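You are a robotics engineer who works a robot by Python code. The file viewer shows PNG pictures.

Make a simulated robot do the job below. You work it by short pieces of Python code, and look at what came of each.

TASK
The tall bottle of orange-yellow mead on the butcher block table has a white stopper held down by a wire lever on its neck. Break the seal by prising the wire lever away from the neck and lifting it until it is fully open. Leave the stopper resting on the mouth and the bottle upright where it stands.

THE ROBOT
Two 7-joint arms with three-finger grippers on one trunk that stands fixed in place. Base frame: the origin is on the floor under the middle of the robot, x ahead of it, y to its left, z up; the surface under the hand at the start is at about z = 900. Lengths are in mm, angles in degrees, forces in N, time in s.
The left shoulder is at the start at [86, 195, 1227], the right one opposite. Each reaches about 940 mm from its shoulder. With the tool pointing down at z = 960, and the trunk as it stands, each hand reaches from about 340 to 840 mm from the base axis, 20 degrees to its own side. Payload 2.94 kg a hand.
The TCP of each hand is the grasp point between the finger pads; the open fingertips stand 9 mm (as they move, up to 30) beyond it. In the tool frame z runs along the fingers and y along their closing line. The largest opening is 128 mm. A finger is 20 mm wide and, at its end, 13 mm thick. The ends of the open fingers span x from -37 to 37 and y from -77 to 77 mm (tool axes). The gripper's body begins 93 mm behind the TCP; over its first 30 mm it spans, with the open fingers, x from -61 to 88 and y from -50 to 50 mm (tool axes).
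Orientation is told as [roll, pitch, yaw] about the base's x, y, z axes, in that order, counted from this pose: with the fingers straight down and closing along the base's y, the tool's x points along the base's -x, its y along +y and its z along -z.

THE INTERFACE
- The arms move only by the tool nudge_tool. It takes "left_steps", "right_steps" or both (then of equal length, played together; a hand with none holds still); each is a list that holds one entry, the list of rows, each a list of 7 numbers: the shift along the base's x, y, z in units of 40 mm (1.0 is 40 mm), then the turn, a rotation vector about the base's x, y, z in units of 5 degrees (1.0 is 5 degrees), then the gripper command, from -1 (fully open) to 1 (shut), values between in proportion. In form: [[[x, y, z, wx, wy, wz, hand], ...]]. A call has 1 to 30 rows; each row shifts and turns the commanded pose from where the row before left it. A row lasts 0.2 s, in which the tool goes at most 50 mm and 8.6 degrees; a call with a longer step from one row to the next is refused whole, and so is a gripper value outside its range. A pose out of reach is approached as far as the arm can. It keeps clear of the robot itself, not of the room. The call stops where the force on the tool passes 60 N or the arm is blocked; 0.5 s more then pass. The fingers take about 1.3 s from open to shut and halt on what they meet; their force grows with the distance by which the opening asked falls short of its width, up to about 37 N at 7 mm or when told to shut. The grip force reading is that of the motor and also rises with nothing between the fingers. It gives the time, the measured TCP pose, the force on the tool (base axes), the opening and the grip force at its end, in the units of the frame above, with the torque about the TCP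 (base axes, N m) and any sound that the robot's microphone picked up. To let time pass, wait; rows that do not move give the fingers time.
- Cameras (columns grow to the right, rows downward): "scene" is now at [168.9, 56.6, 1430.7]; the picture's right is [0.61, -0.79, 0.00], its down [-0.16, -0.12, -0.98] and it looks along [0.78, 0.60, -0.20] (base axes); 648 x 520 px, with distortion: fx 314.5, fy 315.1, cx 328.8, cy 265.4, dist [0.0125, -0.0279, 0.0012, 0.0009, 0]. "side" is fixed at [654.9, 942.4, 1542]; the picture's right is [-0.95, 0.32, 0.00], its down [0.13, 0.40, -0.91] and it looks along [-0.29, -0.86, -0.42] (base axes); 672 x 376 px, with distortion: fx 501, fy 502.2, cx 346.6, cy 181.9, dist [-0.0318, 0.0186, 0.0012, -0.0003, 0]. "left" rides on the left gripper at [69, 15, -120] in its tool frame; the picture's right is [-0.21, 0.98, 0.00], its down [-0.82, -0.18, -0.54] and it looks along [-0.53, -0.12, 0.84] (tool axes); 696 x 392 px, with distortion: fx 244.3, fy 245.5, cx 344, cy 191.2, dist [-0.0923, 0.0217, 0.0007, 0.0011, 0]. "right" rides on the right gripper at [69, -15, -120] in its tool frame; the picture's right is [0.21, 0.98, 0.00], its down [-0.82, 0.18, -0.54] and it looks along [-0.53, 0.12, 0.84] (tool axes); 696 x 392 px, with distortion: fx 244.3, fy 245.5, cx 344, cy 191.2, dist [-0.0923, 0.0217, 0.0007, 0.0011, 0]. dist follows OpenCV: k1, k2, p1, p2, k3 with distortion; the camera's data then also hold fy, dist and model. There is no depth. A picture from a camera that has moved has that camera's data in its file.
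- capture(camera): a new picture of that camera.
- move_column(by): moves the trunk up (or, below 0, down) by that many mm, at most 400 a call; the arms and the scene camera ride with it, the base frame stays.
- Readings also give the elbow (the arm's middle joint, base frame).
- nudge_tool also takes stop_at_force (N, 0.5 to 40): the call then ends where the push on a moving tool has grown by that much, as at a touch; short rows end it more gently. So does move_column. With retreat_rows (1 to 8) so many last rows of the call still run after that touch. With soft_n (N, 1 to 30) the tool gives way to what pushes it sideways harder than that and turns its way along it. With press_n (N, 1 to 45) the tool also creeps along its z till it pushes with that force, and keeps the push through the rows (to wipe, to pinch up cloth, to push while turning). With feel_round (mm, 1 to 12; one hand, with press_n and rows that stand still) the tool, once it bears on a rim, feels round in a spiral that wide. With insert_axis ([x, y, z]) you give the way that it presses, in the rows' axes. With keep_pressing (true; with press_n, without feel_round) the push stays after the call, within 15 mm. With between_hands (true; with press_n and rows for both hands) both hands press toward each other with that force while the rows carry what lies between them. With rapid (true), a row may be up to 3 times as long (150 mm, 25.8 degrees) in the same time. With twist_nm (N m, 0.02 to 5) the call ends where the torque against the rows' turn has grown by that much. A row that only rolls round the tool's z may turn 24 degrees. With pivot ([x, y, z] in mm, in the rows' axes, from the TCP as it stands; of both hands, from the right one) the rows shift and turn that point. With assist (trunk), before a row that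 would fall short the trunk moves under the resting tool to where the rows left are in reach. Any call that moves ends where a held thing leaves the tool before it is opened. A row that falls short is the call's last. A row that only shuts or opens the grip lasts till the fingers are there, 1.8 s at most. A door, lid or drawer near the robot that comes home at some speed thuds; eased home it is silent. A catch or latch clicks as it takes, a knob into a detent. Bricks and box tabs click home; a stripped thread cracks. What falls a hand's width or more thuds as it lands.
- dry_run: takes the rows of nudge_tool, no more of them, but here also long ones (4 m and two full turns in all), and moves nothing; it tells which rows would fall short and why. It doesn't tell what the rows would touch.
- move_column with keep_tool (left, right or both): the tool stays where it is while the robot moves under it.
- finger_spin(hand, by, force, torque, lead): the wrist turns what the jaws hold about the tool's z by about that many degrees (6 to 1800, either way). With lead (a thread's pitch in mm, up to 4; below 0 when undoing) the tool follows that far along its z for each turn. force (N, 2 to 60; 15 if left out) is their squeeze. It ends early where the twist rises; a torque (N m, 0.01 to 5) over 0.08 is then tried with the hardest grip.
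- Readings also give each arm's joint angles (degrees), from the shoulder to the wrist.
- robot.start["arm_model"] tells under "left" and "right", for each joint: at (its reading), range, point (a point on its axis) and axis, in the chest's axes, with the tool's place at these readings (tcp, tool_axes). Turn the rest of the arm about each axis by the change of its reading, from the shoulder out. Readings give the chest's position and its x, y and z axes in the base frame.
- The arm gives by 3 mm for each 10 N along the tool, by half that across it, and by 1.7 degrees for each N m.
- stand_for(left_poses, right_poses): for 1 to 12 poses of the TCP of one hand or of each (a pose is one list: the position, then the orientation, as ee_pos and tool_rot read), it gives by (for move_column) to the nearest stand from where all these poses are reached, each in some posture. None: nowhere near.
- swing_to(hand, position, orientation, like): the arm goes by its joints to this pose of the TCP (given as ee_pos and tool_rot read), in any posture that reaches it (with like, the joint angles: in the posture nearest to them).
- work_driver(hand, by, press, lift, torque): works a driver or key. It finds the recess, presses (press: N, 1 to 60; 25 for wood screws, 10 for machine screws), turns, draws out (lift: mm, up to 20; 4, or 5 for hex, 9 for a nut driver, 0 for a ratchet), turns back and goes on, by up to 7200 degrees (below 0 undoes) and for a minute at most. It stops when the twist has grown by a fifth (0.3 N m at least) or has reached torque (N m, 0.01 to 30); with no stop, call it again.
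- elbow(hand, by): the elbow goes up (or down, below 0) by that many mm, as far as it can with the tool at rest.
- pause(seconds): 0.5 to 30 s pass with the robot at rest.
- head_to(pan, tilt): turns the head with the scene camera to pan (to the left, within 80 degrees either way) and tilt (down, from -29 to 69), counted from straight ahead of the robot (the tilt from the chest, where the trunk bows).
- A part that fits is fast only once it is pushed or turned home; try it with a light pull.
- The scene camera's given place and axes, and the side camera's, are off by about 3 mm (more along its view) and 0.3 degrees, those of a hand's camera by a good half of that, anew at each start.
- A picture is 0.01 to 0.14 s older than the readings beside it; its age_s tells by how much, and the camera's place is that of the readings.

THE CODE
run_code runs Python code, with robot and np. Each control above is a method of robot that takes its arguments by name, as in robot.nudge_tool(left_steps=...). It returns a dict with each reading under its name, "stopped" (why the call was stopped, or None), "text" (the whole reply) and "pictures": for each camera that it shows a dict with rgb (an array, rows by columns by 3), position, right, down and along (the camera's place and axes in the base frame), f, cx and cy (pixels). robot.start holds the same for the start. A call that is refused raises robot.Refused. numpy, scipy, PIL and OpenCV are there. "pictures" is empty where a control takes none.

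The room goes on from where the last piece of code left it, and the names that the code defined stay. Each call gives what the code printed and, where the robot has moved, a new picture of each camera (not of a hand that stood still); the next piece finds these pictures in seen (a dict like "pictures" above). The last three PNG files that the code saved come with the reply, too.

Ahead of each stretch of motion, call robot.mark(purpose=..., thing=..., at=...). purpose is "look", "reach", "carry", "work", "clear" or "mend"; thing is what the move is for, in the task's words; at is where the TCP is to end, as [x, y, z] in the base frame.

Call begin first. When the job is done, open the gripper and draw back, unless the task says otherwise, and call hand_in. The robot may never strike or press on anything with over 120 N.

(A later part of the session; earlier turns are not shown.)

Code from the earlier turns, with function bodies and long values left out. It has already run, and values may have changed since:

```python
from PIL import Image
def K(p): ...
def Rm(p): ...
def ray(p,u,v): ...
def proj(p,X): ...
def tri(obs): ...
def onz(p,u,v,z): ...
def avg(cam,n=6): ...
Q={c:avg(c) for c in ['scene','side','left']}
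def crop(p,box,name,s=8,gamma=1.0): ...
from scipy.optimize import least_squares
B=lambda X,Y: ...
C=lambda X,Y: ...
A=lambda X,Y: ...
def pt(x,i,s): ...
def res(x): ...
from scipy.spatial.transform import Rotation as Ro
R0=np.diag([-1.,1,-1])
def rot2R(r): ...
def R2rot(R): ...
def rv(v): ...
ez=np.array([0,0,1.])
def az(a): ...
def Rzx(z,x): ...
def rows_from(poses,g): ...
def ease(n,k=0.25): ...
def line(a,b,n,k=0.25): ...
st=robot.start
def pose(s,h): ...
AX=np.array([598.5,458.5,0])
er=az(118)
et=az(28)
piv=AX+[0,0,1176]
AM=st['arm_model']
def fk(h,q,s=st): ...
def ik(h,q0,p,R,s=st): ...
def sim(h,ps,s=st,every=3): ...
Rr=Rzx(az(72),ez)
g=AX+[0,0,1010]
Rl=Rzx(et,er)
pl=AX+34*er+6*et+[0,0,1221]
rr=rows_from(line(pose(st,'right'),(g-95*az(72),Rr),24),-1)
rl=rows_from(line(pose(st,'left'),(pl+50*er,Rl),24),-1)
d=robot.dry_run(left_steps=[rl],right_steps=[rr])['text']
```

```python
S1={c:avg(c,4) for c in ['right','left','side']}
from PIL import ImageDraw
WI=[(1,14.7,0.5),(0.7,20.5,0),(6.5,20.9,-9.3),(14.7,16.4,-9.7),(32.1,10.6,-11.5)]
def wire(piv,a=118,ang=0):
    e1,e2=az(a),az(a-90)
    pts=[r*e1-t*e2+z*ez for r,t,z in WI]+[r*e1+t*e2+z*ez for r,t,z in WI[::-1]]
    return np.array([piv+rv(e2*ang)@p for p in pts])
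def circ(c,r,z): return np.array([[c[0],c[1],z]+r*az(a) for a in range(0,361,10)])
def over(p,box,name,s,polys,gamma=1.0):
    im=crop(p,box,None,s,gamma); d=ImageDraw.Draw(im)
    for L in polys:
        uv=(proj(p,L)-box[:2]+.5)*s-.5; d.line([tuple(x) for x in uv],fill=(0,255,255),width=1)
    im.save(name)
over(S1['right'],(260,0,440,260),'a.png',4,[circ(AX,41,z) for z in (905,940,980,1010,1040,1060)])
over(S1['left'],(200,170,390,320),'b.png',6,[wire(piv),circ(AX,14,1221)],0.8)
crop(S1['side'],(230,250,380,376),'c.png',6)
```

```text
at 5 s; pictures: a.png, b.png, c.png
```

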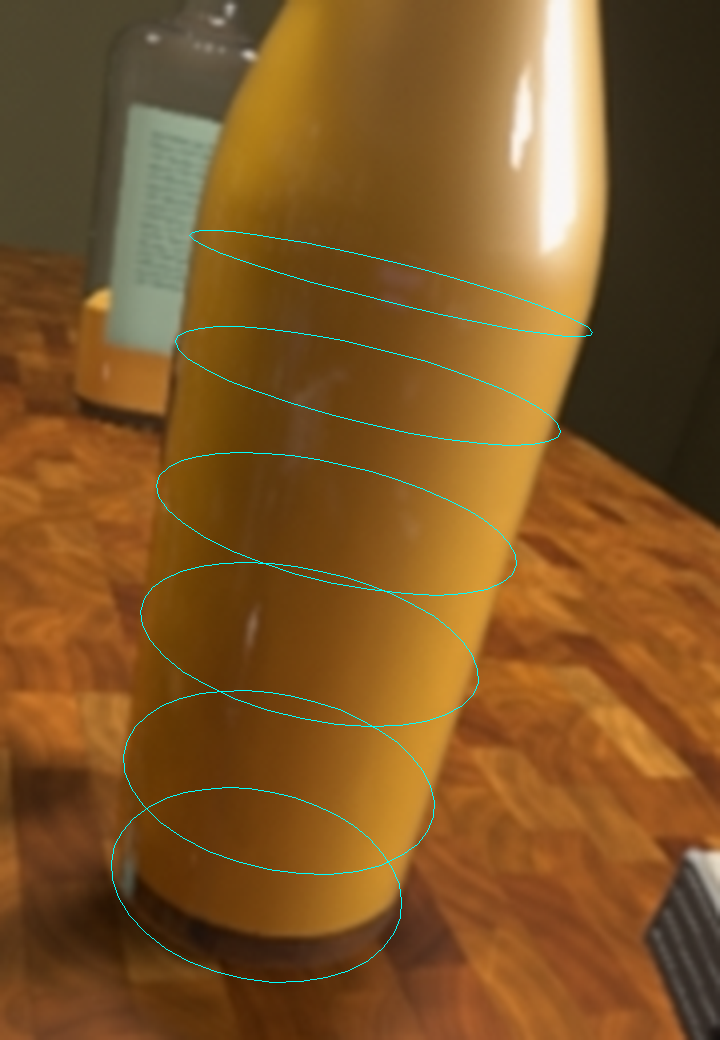

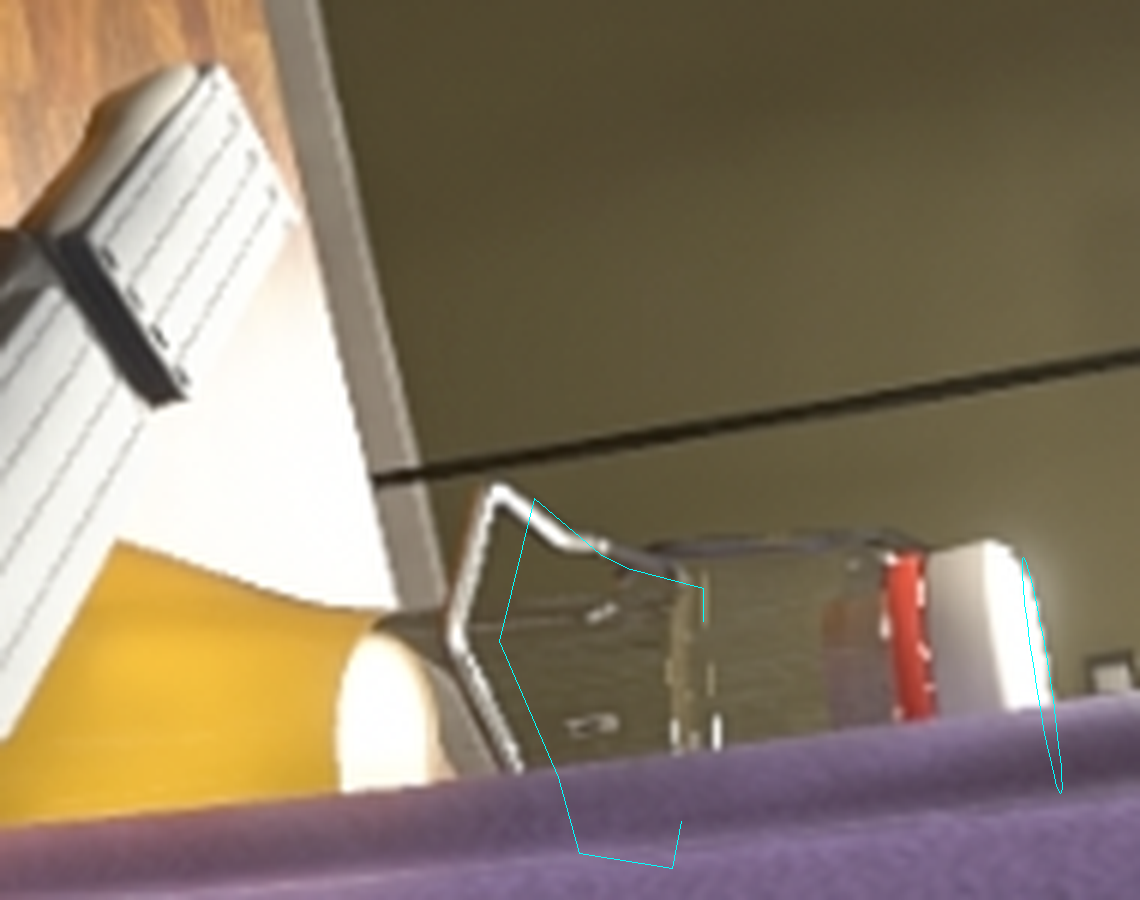

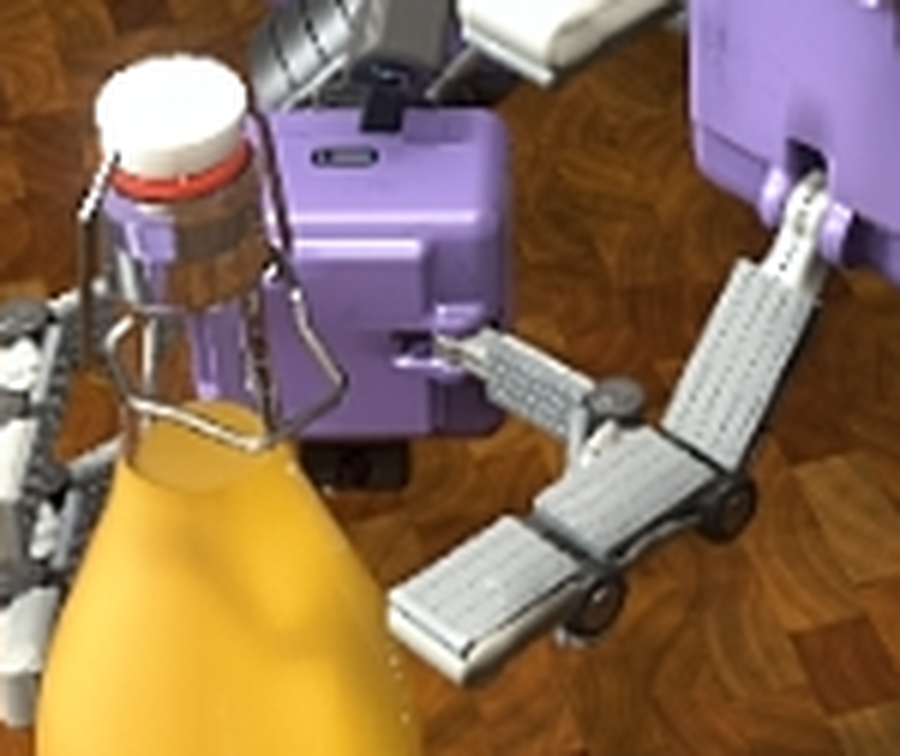

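```python
gg=g+4*az(72)
robot.mark(purpose='reach',thing='bottle of mead',at=[float(x) for x in gg])
ps=line((g-95*az(72),Rr),(gg,Rr),8)
# opening: 128 mm at -1, 0 at +1
gw=lambda w:1-2*w/128.
gs=[-1,-1,-1,-1,gw(122),gw(114),gw(106),gw(100)]
rr=rows_from(ps,gs)+[[0,0,0,0,0,0,gw(w)] for w in (94,89,85,81,77,72,68,68)]
s=robot.nudge_tool(right_steps=[rr]); print(s['text'])
```

```text
time_s: 9.9
left_ee_pos: [565.6, 536.7, 1218.8]
left_tool_rot: [90.1, 0.2, -62.1]
left_force: [0.8, -0.3, -1.0]
left_mean force: [-0.16, -0.1, 0.1]
left_ft_torque: [0.01, -0.02, -0.05]
left_width: 128.1
left_gripper_force: 0.1
left_joint angles: [65.6, 125.5, -64.6, 130.2, -9.7, -60.0, 38.9]
left_elbow: [86.1, 519.7, 1398.3]
right_ee_pos: [602.1, 462.7, 1007.4]
right_tool_rot: [151.7, 89.9, 43.7]
right_force: [0.6, 0.0, 0.9]
right_mean force: [0.36, -0.05, 0.22]
right_ft_torque: [-0.04, 0.11, -0.04]
right_width: 79.1
right_gripper_force: 36.7
right_joint angles: [97.5, 3.3, -82.2, 54.5, -98.4, -15.3, -7.2]
right_elbow: [408.6, -65.5, 1099.9]
right joints allow a turn about the tool's z of: [180.0, -210.0]
trunk travel left (down, up): [-442.0, 105.0]
chest position: [46.3, 1.2, 1234.1]
chest axes: [[0.9048, 0.0, -0.4257], [0.0, 1.0, -0.0001], [0.4257, 0.0001, 0.9048]]
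head pan, tilt: [37.5, 11.4]
at 10 s; pictures: scene, right, side
```

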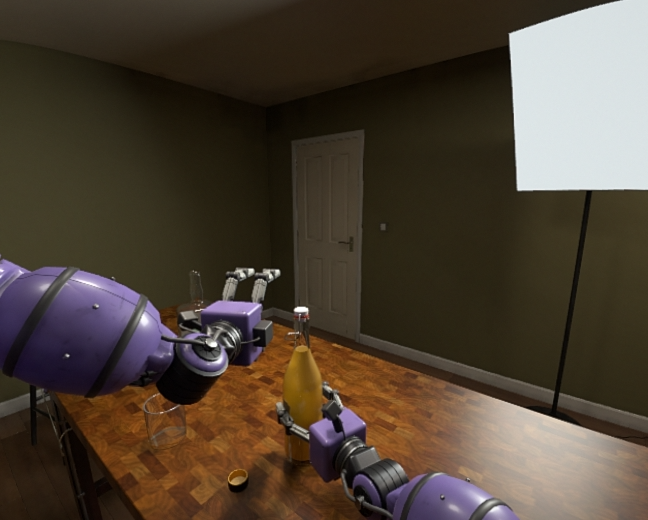

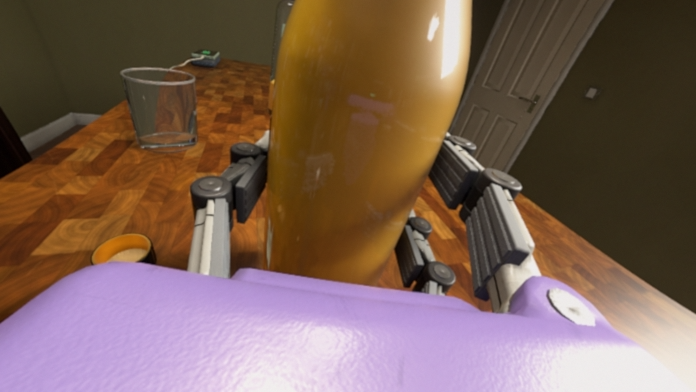

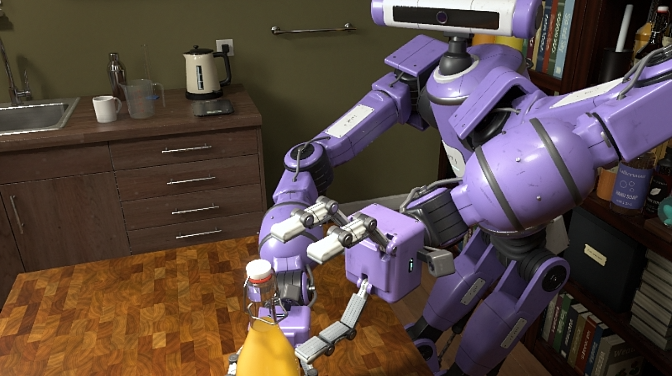

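```python
S2={c:avg(c,4) for c in ['left','side']}
def pad(s,y=-64,z0=-20,z1=9):
    p,R=pose(s,'left'); return np.array([p+R@np.array(v) for v in [(-10,y,z0),(10,y,z0),(10,y,z1),(-10,y,z1),(-10,y,z0)]])
over(S2['left'],(200,170,390,320),'b.png',6,[wire(piv),pad(s)],0.8)
over(S2['side'],(230,250,380,376),'c.png',6,[wire(piv),pad(s)])
Lc=lambda X,Y,S=S1:(S['left'],200+(X+.5)/6-.5,170+(Y+.5)/6-.5)
Sd=lambda X,Y,S=S1:(S['side'],230+(X+.5)/6-.5,250+(Y+.5)/6-.5)
C0=lambda X,Y:(Q['left'],)+C(X,Y)[1:]
def loc(X): d=np.array(X)-AX; return np.array([d@er,d@et,d[2]]).round(1)
for n,o in {'c+':[Lc(497,490),Sd(262,445),C0(668,287)],'c-':[Lc(455,637),Sd(345,383),C0(545,170)],'tip out':[Lc(218,66),Sd(462,652)],'tip in':[Lc(300,215),Sd(388,600)],'base out':[Lc(88,232),Sd(590,568)],'base in':[Lc(190,390),Sd(515,517)],'bail+':[Lc(640,548),Sd(86,372)],'P2+':[Lc(600,548),Sd(132,402)]}.items():
    X,e=tri(o[:2]); print(n,loc(X),e)
    if len(o)>2: X,e=tri([o[0],o[2]]); print('   ',loc(X),e)
print([loc(x) for x in pad(s)])
```

```text
c+ [  33.2   11.2 1160.7] [0.8, 0.8]
    [  31.7   13.1 1158.7] [0.4, 0.4]
c- [  32.2  -10.4 1160.8] [1.7, 1.7]
    [  30.4   -6.9 1158. ] [0.6, 0.6]
tip out [  93.7   14.9 1151.9] [1.4, 1.4]
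tip in [  74.1   15.5 1151.9] [1.0, 1.0]
base out [  95.   -15.2 1152.1] [1.2, 1.2]
base in [  75.6  -14.6 1152.2] [1.4, 1.4]
bail+ [   1.4   27.5 1167.9] [2.0, 2.0]
P2+ [   8.6   22.7 1163.8] [0.6, 0.6]
[array([  74.8,  -12.2, 1154.7]), array([  94.8,  -12.2, 1154.8]), array([  94.7,   16.8, 1154.9]), array([  74.7,   16.8, 1154.8]), array([  74.8,  -12.2, 1154.7])]
at 10 s; pictures: b.png, c.png
```

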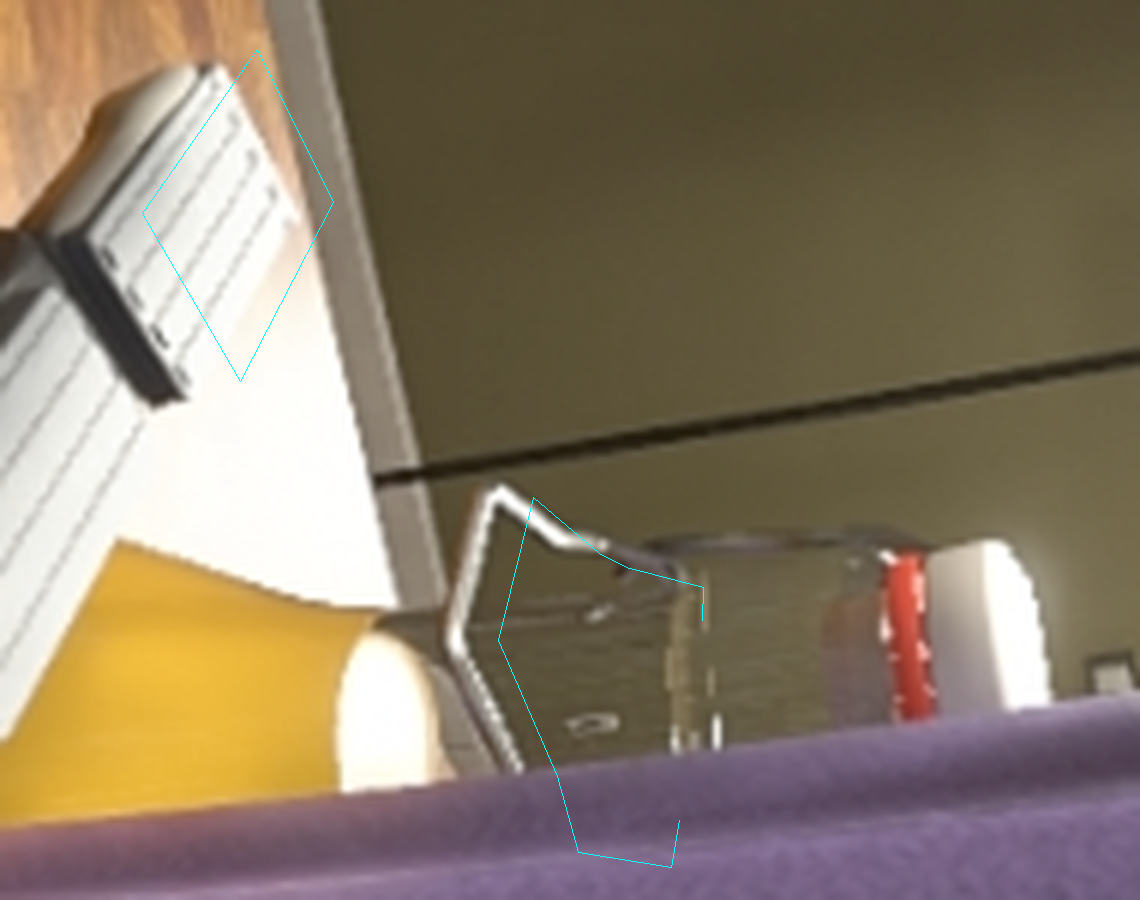

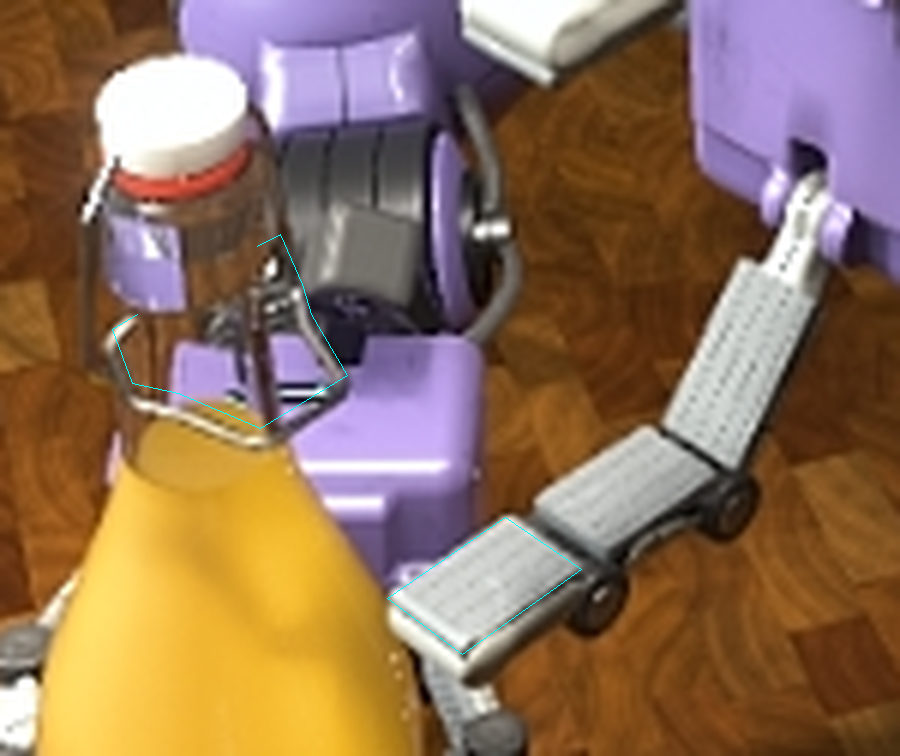

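```python
p0,Ra=pose(s,'left')
piv=AX+[0,0,1175.5]
p1=p0-50.5*er-0.5*et+5*ez
ss=ease(8)
ps=[(p0+(p1-p0)*[u,u,max(0,(u-.6)/.4)],Ra) for u in ss]
robot.mark(purpose='reach',thing='wire lever',at=[float(x) for x in p1])
s=robot.nudge_tool(left_steps=[rows_from(ps,-1)],stop_at_force=6)
def rep(s):
    p,R=pose(s,'left'); F=np.array(s.get('left_mean force',s['left_force']))
    print('stop',s['stopped'],'t',s['time_s'],'tcp',loc(p),'roll',round(np.degrees(np.arctan2(R[2,0],R[:,0]@er)),1),'F',loc(F+AX),'Ftool',(R.T@F).round(1),'RF',s['right_force'],s['right_ee_pos'],s['right_width'])
    for l in s['text'].split('\n'):
        if 'sound' in l or 'heard' in l or 'micro' in l: print(l)
rep(s)
def look(ang):
    global S3
    S3={c:avg(c,3) for c in ['left','side']}
    over(S3['left'],(170,120,400,320),'b.png',5,[wire(piv-3*ez,118,ang)],0.8)
    crop(S3['side'],(215,240,335,360),'c.png',8)
look(0)
```

```text
stop None t 12.6 tcp [  32.1    6.9 1226.6] roll 0.2 F [0.1 0.3 0.7] Ftool [0.1 0.7 0.3] RF [0.7, 1.2, -0.1] [602.0, 462.7, 1007.4] 79.1
at 13 s; pictures: scene, left, side, b.png, c.png
```

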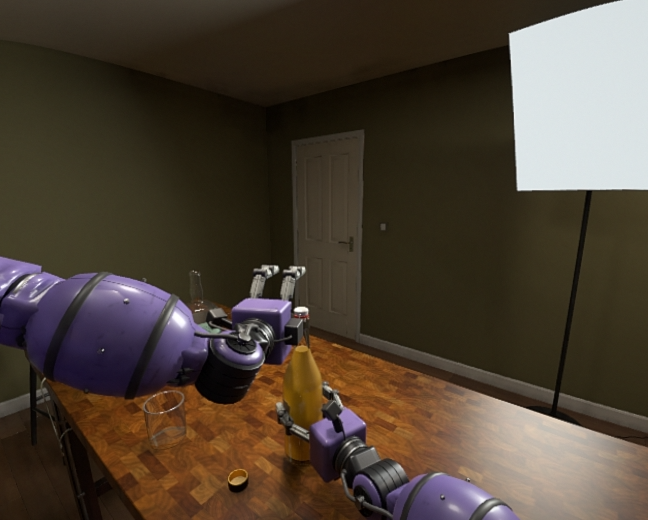

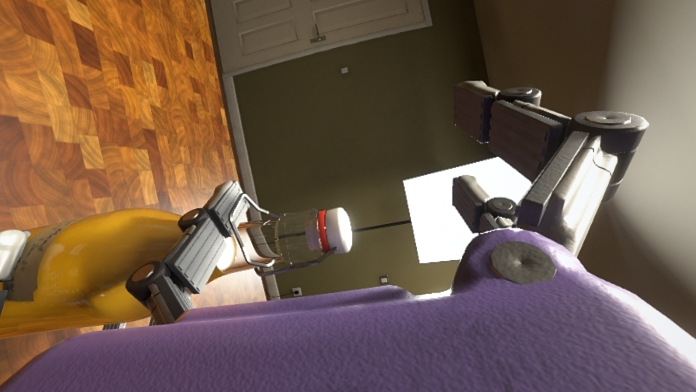

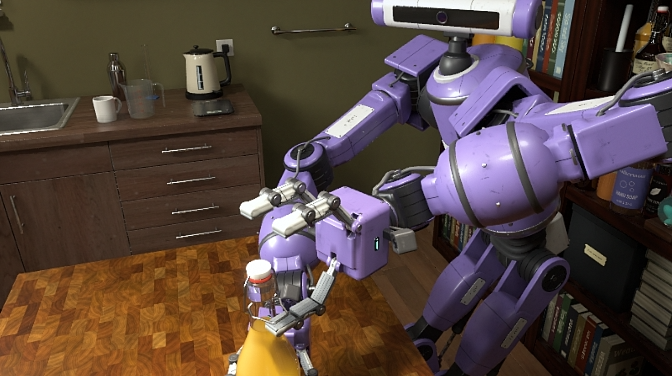

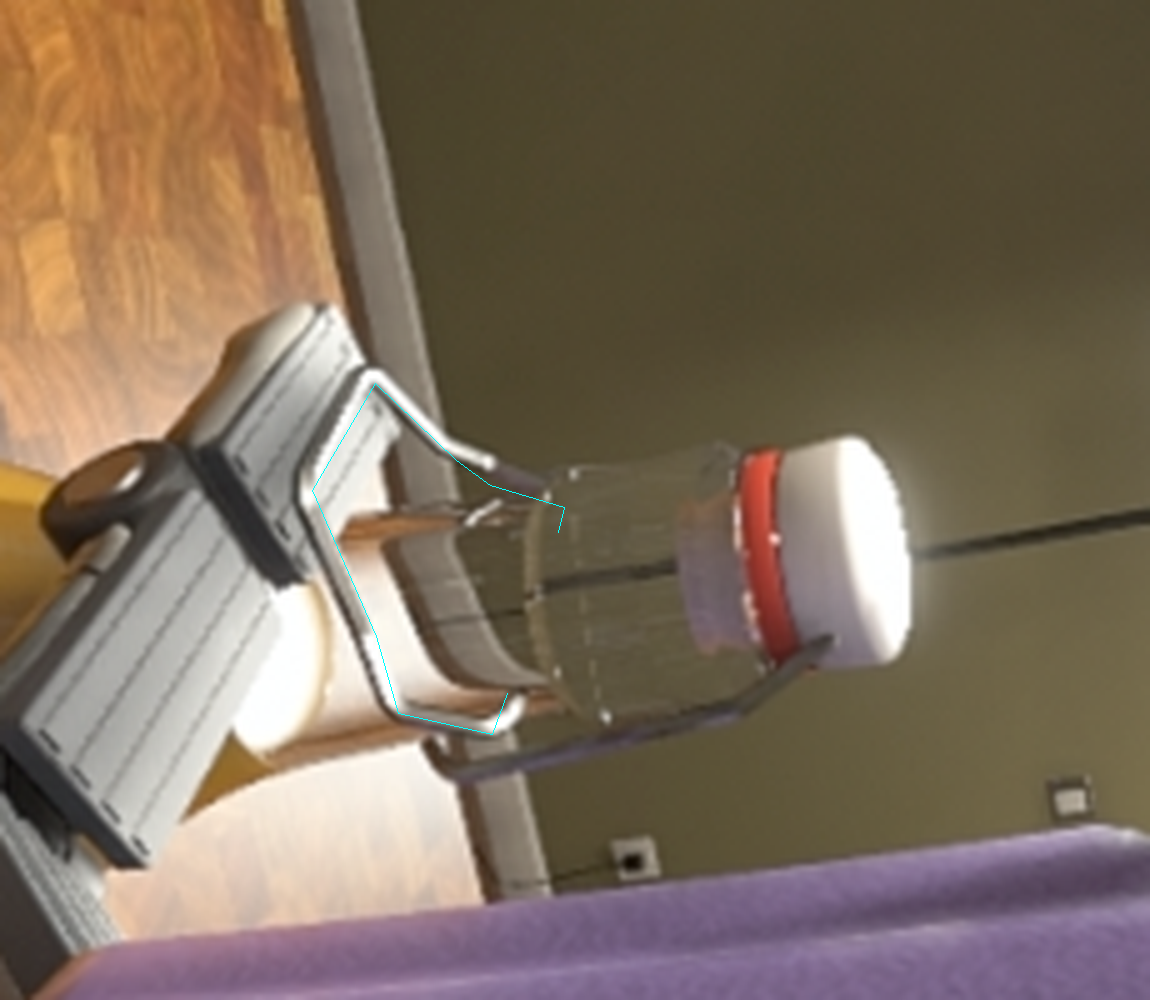

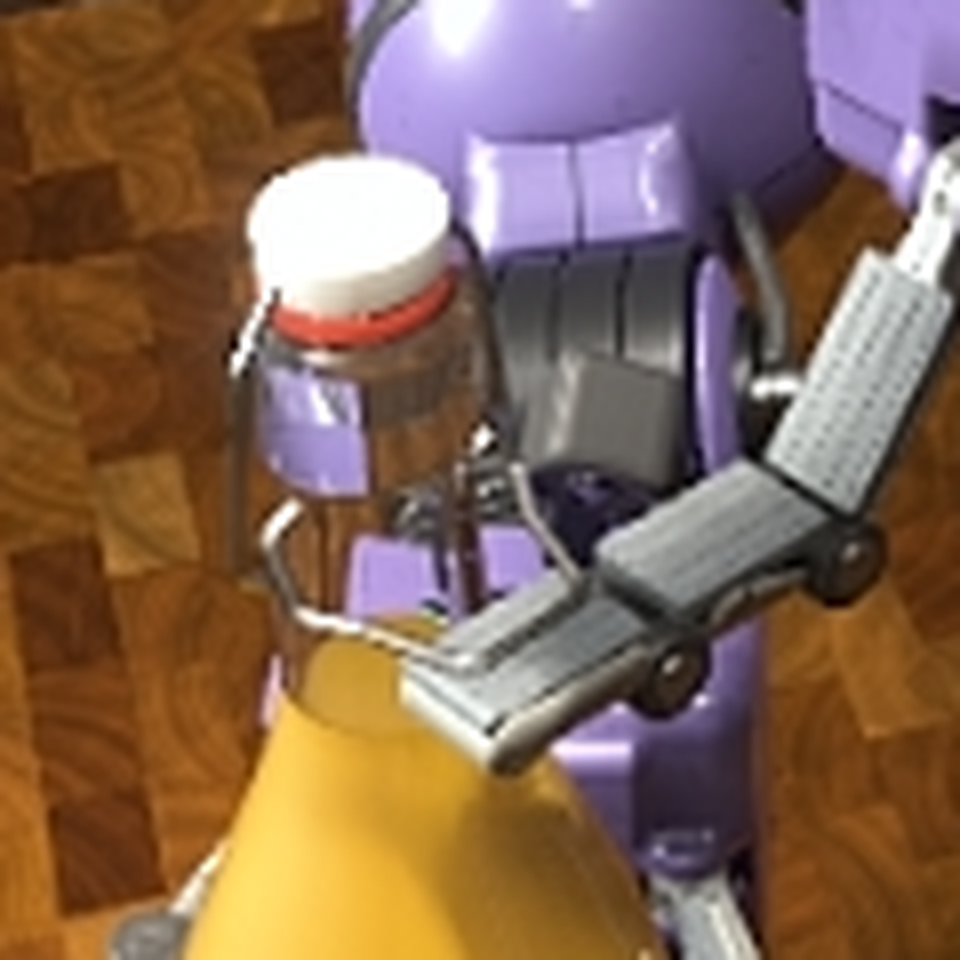

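```python
piv=AX+0.5*er+[0,0,1176.5]
def arc(s,deg,n,out=0,k=0.2):
    p0,Ra=pose(s,'left')
    return [(piv+rv(et*deg*u)@(p0+out*u*Ra[:,0]-piv),rv(et*deg*u)@Ra) for u in ease(n,k)]
ps=arc(s,50,14,out=3)
robot.mark(purpose='work',thing='wire lever',at=[float(x) for x in ps[-1][0]])
s=robot.nudge_tool(left_steps=[rows_from(ps,-1)],stop_at_force=25)
print(s['text']); rep(s); print(loc(ps[-1][0]))
look(np.degrees(np.arcsin(pose(s,'left')[1][2,0])))
```

```text
time_s: 15.6
left_ee_pos: [611.8, 446.9, 1236.2]
left_tool_rot: [90.1, 50.1, -61.9]
left_force: [-0.3, 0.0, 0.2]
left_ft_torque: [0.0, 0.02, 0.04]
left_width: 128.1
left_gripper_force: 0.0
left_joint angles: [65.6, 110.3, -48.8, 131.7, 2.3, -73.6, -31.0]
left_elbow: [149.7, 538.2, 1337.9]
right_ee_pos: [602.0, 462.6, 1007.4]
right_tool_rot: [150.5, 89.9, 42.5]
right_force: [0.8, 0.8, 0.2]
right_ft_torque: [-0.03, -0.13, -0.05]
right_width: 79.1
right_gripper_force: 36.1
right_joint angles: [97.5, 3.4, -82.2, 54.5, -98.4, -15.3, -7.2]
right_elbow: [408.6, -65.5, 1099.9]
left joints allow a turn about the tool's z of: [140.0, -200.0]
trunk travel left (down, up): [-442.0, 105.0]
chest position: [46.4, 1.1, 1234.1]
chest axes: [[0.9048, 0.0, -0.4258], [0.0, 1.0, 0.0], [0.4258, 0.0, 0.9048]]
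head pan, tilt: [37.5, 11.4]
stop None t 15.6 tcp [ -16.5    6.3 1236.2] roll 50.1 F [ 0.1 -0.3  0.2] Ftool [ 0.2  0.  -0.3] RF [0.8, 0.8, 0.2] [602.0, 462.6, 1007.4] 79.1
[ -15.6    6.9 1235.2]
at 16 s; pictures: scene, left, side, b.png, c.png
```

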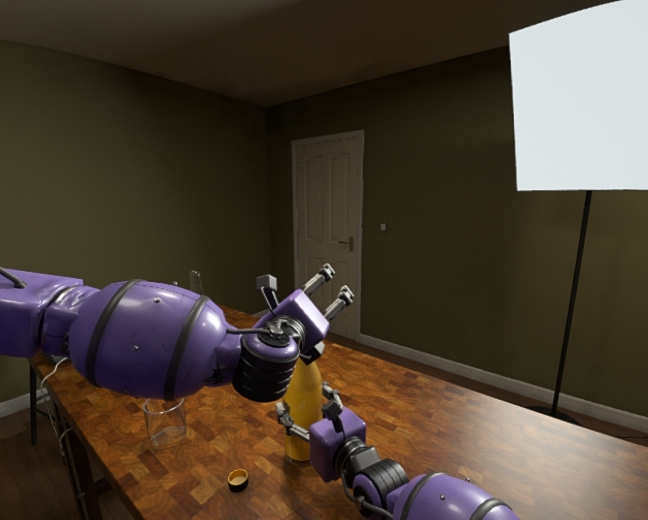

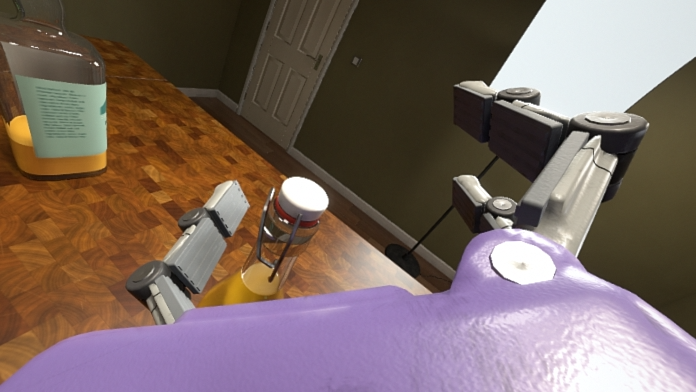

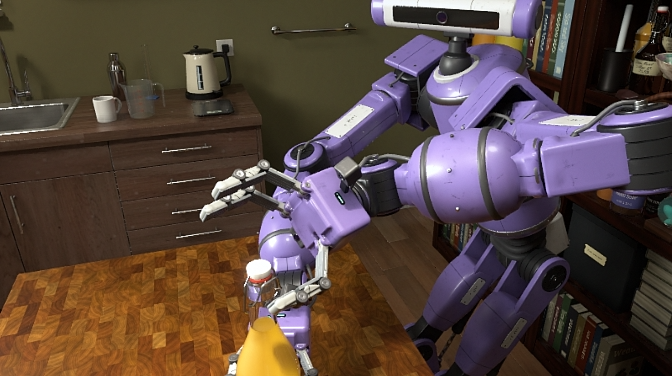

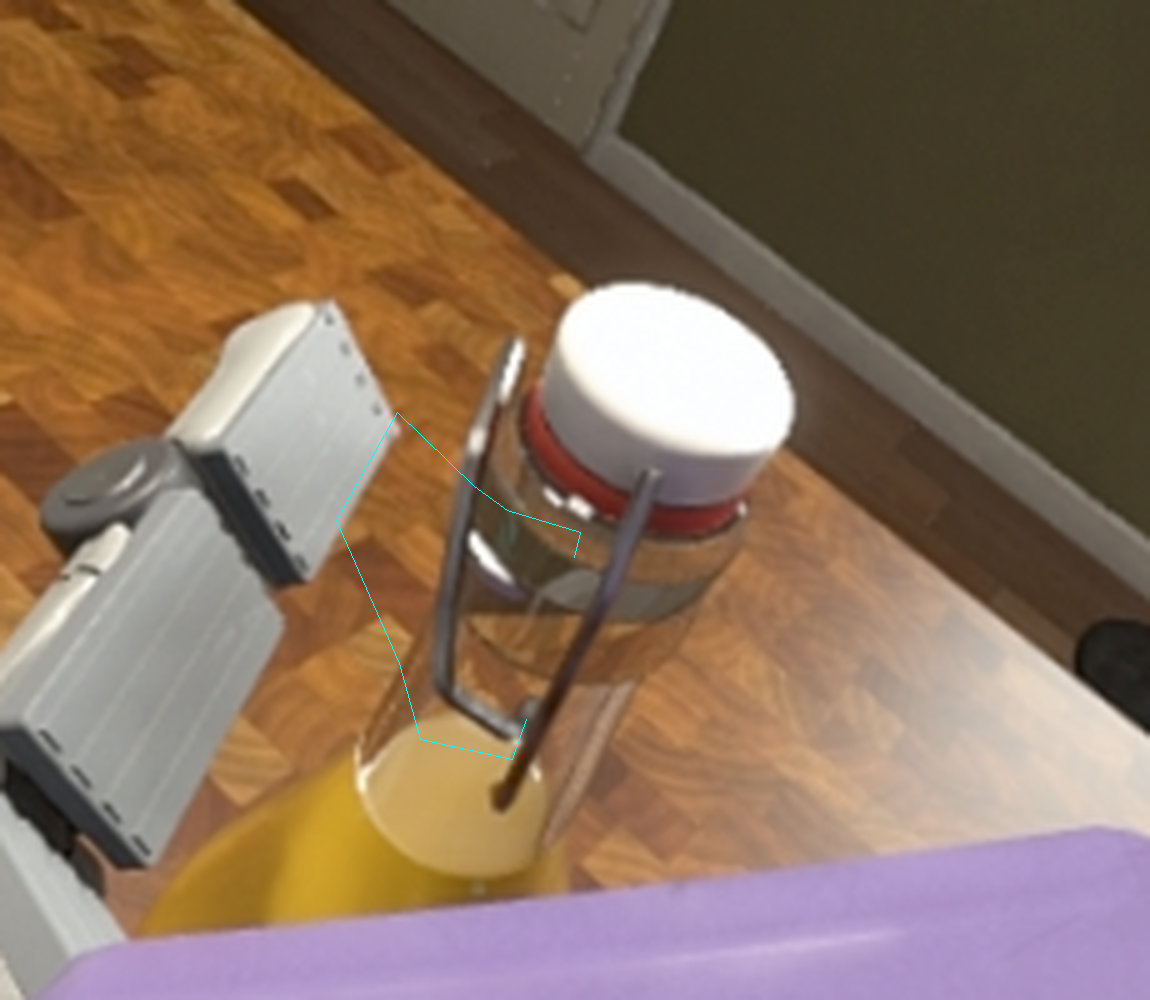

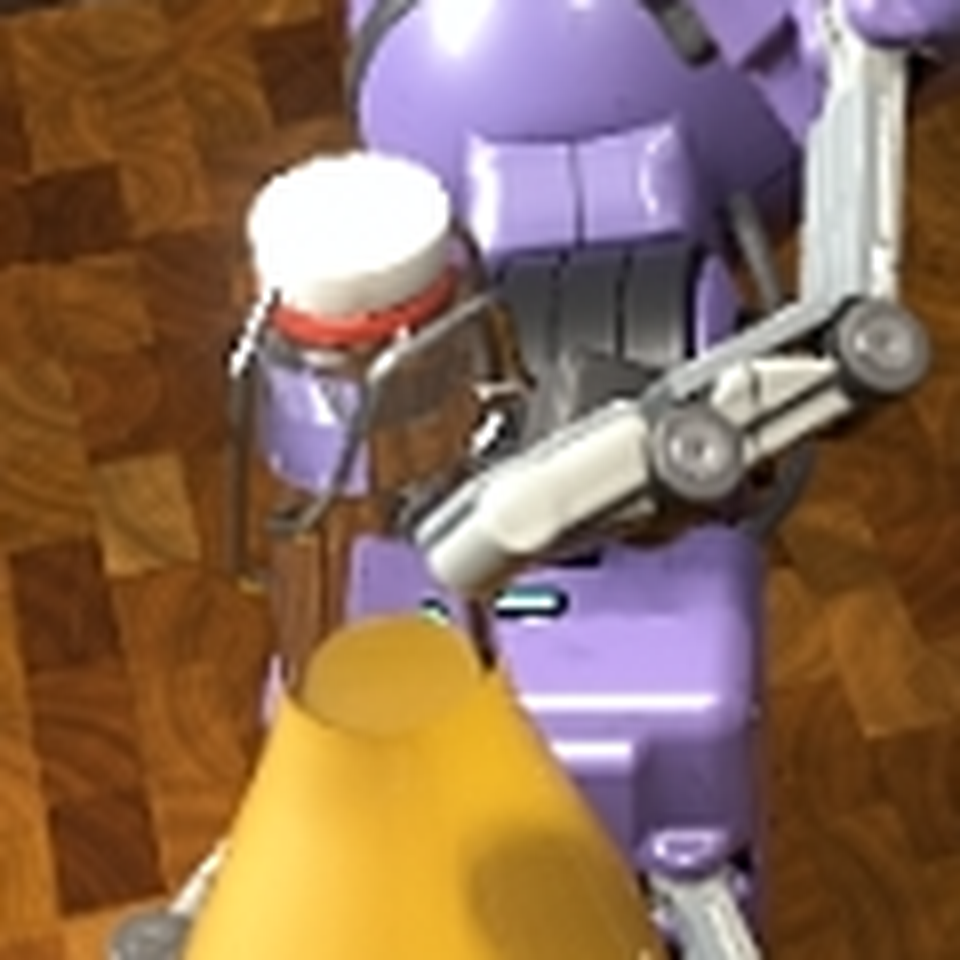

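```python
L3=lambda X,Y:(S3['left'],170+(X+.5)/5-.5,120+(Y+.5)/5-.5)
D3=lambda X,Y:(S3['side'],215+(X+.5)/8-.5,240+(Y+.5)/8-.5)
for n,o in {'c+':[L3(516,345),D3(375,370)],'c-':[L3(478,432),D3(492,295)],'top':[L3(676,365),D3(350,215)],'P2-':[L3(443,688),D3(525,392)]}.items():
    X,e=tri(o); print(n,loc(X),e)
for a in (70,75,80,85): print(a,loc(wire(AX+0.5*er+[0,0,1173],118,a)[4]))
over(S3['left'],(240,165,345,290),'b.png',9,[wire(AX+1.5*er+[0,0,1173.5],118,a) for a in (75,80)]+[circ(AX+1.5*er,13.5,1220),circ(AX+1.5*er,15.5,1204)],0.8)
```

```text
c+ [  19.1   12.5 1206.7] [0.6, 0.6]
c- [  19.    -8.2 1208.7] [0.3, 0.3]
top [   1.7    2.7 1219.5] [0.2, 0.2]
P2- [  11.1  -19.4 1181.7] [0.9, 0.9]
70 [  22.3  -10.6 1199.2]
75 [  19.9  -10.6 1201. ]
80 [  17.4  -10.6 1202.6]
85 [  14.8  -10.6 1204. ]
at 16 s; pictures: b.png
```

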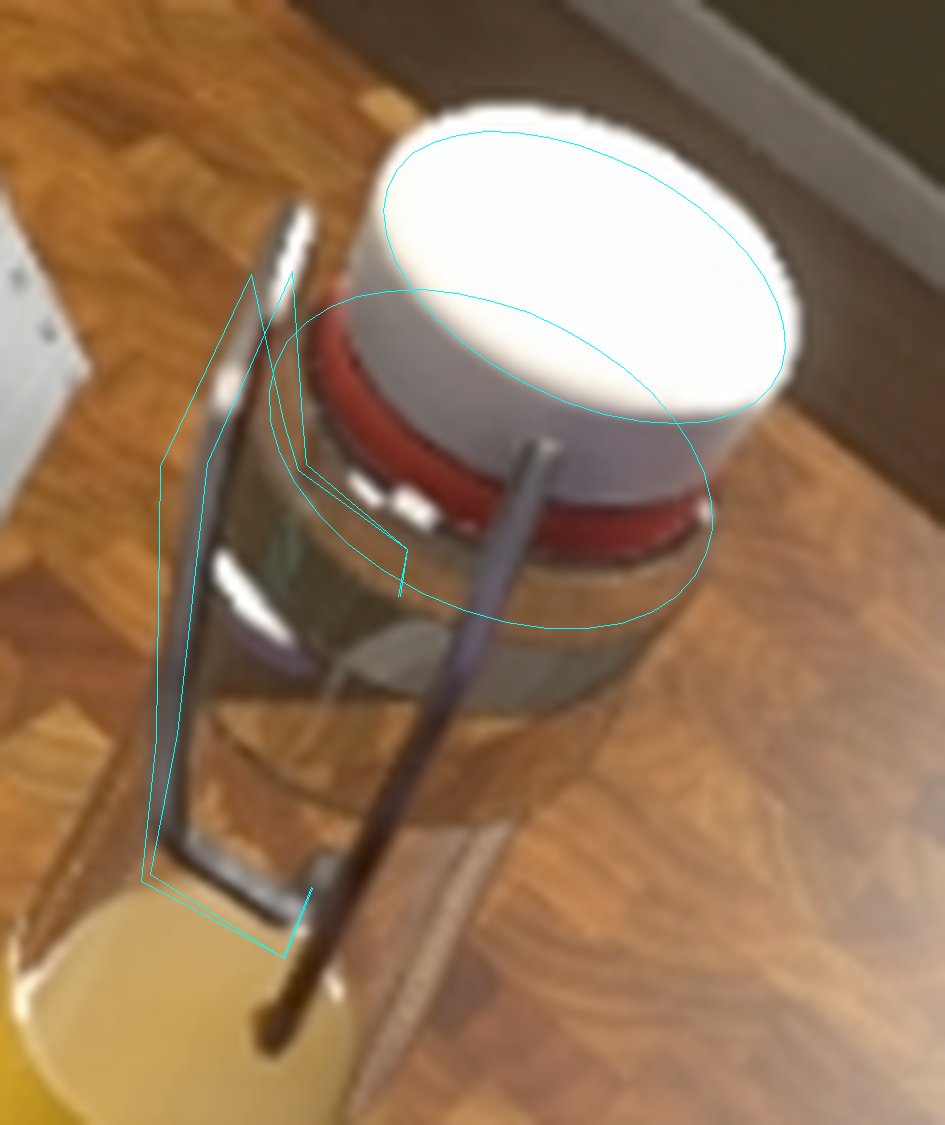

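```python
pL,RL=pose(s,'left'); pR,RR=pose(s,'right')
eL=pL+90*er+100*ez-20*et; eR=pR-125*az(72)+25*ez
rl=rows_from(line((pL,RL),(eL,RL),10),-1)+[[0,0,0,0,0,0,-1]]*3
rr=[[0,0,0,0,0,0,gw(w)] for w in (84,96,112)]+rows_from(line((pR,RR),(eR,RR),10),-1)
d=robot.dry_run(left_steps=[rl],right_steps=[rr])['text']; print(d)
if d.startswith('every row'):
    robot.mark(purpose='clear',thing='bottle of mead',at=[float(x) for x in eR])
    s=robot.nudge_tool(left_steps=[rl],right_steps=[rr]); print(s['text'])
    E={c:avg(c,4) for c in ['scene','side']}
    a=crop(Q['side'],(225,250,305,345),None,7);b=crop(E['side'],(225,250,305,345),None,7)
    Image.fromarray(np.hstack([a,b])).save('a.png')
    a=crop(Q['scene'],(265,295,345,475),None,5);b=crop(E['scene'],(265,295,345,475),None,5)
    Image.fromarray(np.hstack([a,b])).save('b.png')
```

```text
every row is in reach
time_s: 18.5
left_ee_pos: [549.7, 517.2, 1333.2]
left_tool_rot: [90.0, 50.0, -61.9]
left_force: [-0.4, -0.6, -1.2]
left_ft_torque: [-0.04, 0.0, -0.03]
left_width: 128.1
left_gripper_force: 0.0
left_joint angles: [69.8, 136.7, -52.4, 131.7, 10.7, -51.2, -22.4]
left_elbow: [32.5, 486.5, 1439.7]
right_ee_pos: [561.1, 344.8, 1036.6]
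right_tool_rot: [-83.5, 90.0, 168.4]
right_force: [-0.5, 0.5, 0.0]
right_ft_torque: [0.01, 0.02, -0.03]
right_width: 127.9
right_gripper_force: 0.0
right_joint angles: [94.1, 25.8, -82.9, 89.8, -57.1, -18.9, -50.2]
right_elbow: [436.5, -202.9, 1116.3]
left joints allow a turn about the tool's z of: [170.0, -60.0]
right joints allow a turn about the tool's z of: [360.0, -100.0]
trunk travel left (down, up): [-442.0, 105.0]
chest position: [46.2, 0.3, 1235.0]
chest axes: [[0.9055, 0.0, -0.4244], [0.0, 1.0, 0.0], [0.4244, 0.0, 0.9055]]
head pan, tilt: [37.5, 11.4]
at 19 s; pictures: scene, right, left, side, a.png, b.png
```

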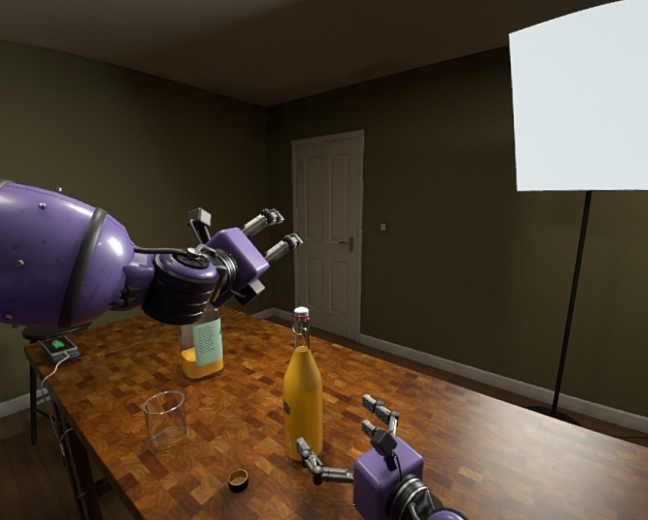

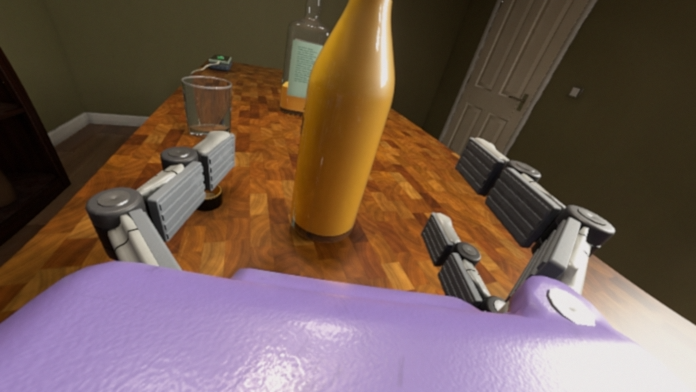

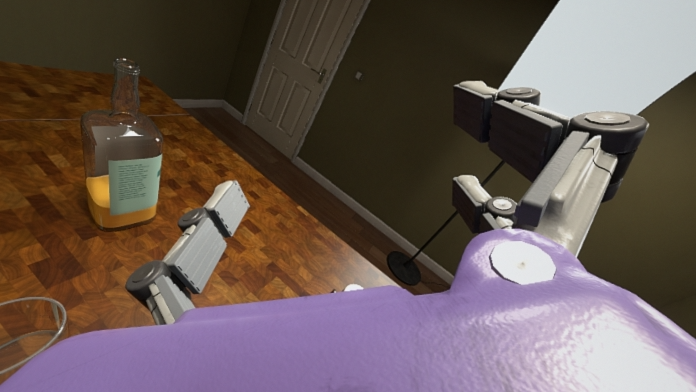

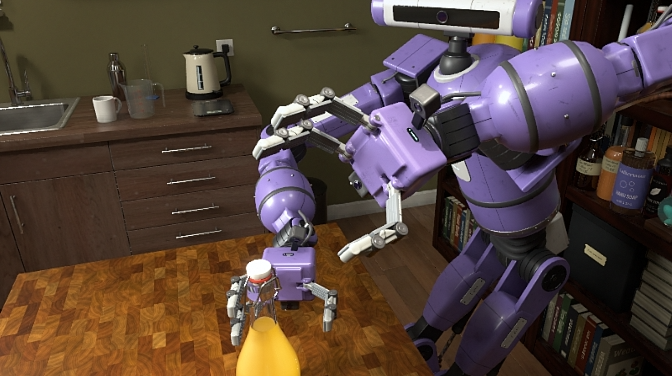

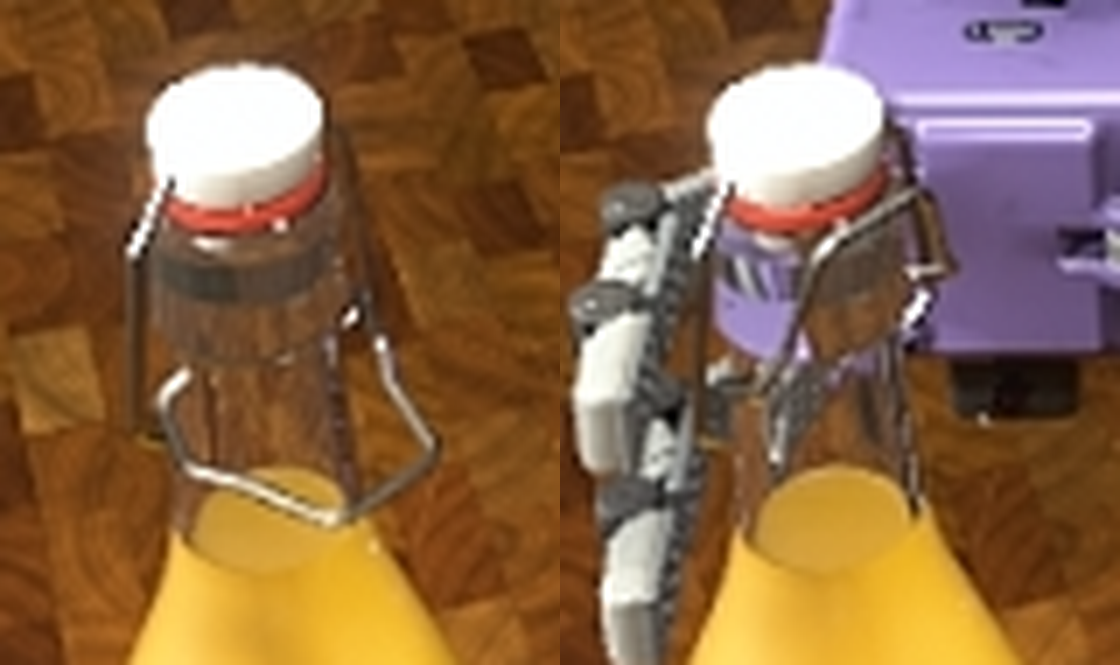

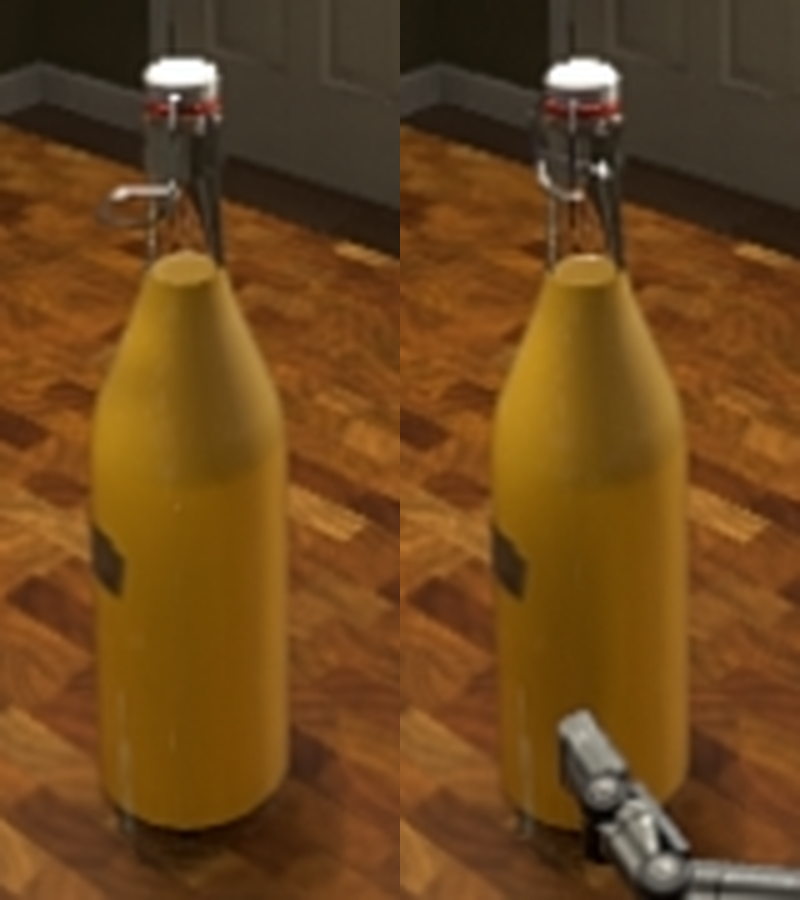

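Request:
hand_in()

```text
Handed in.
```

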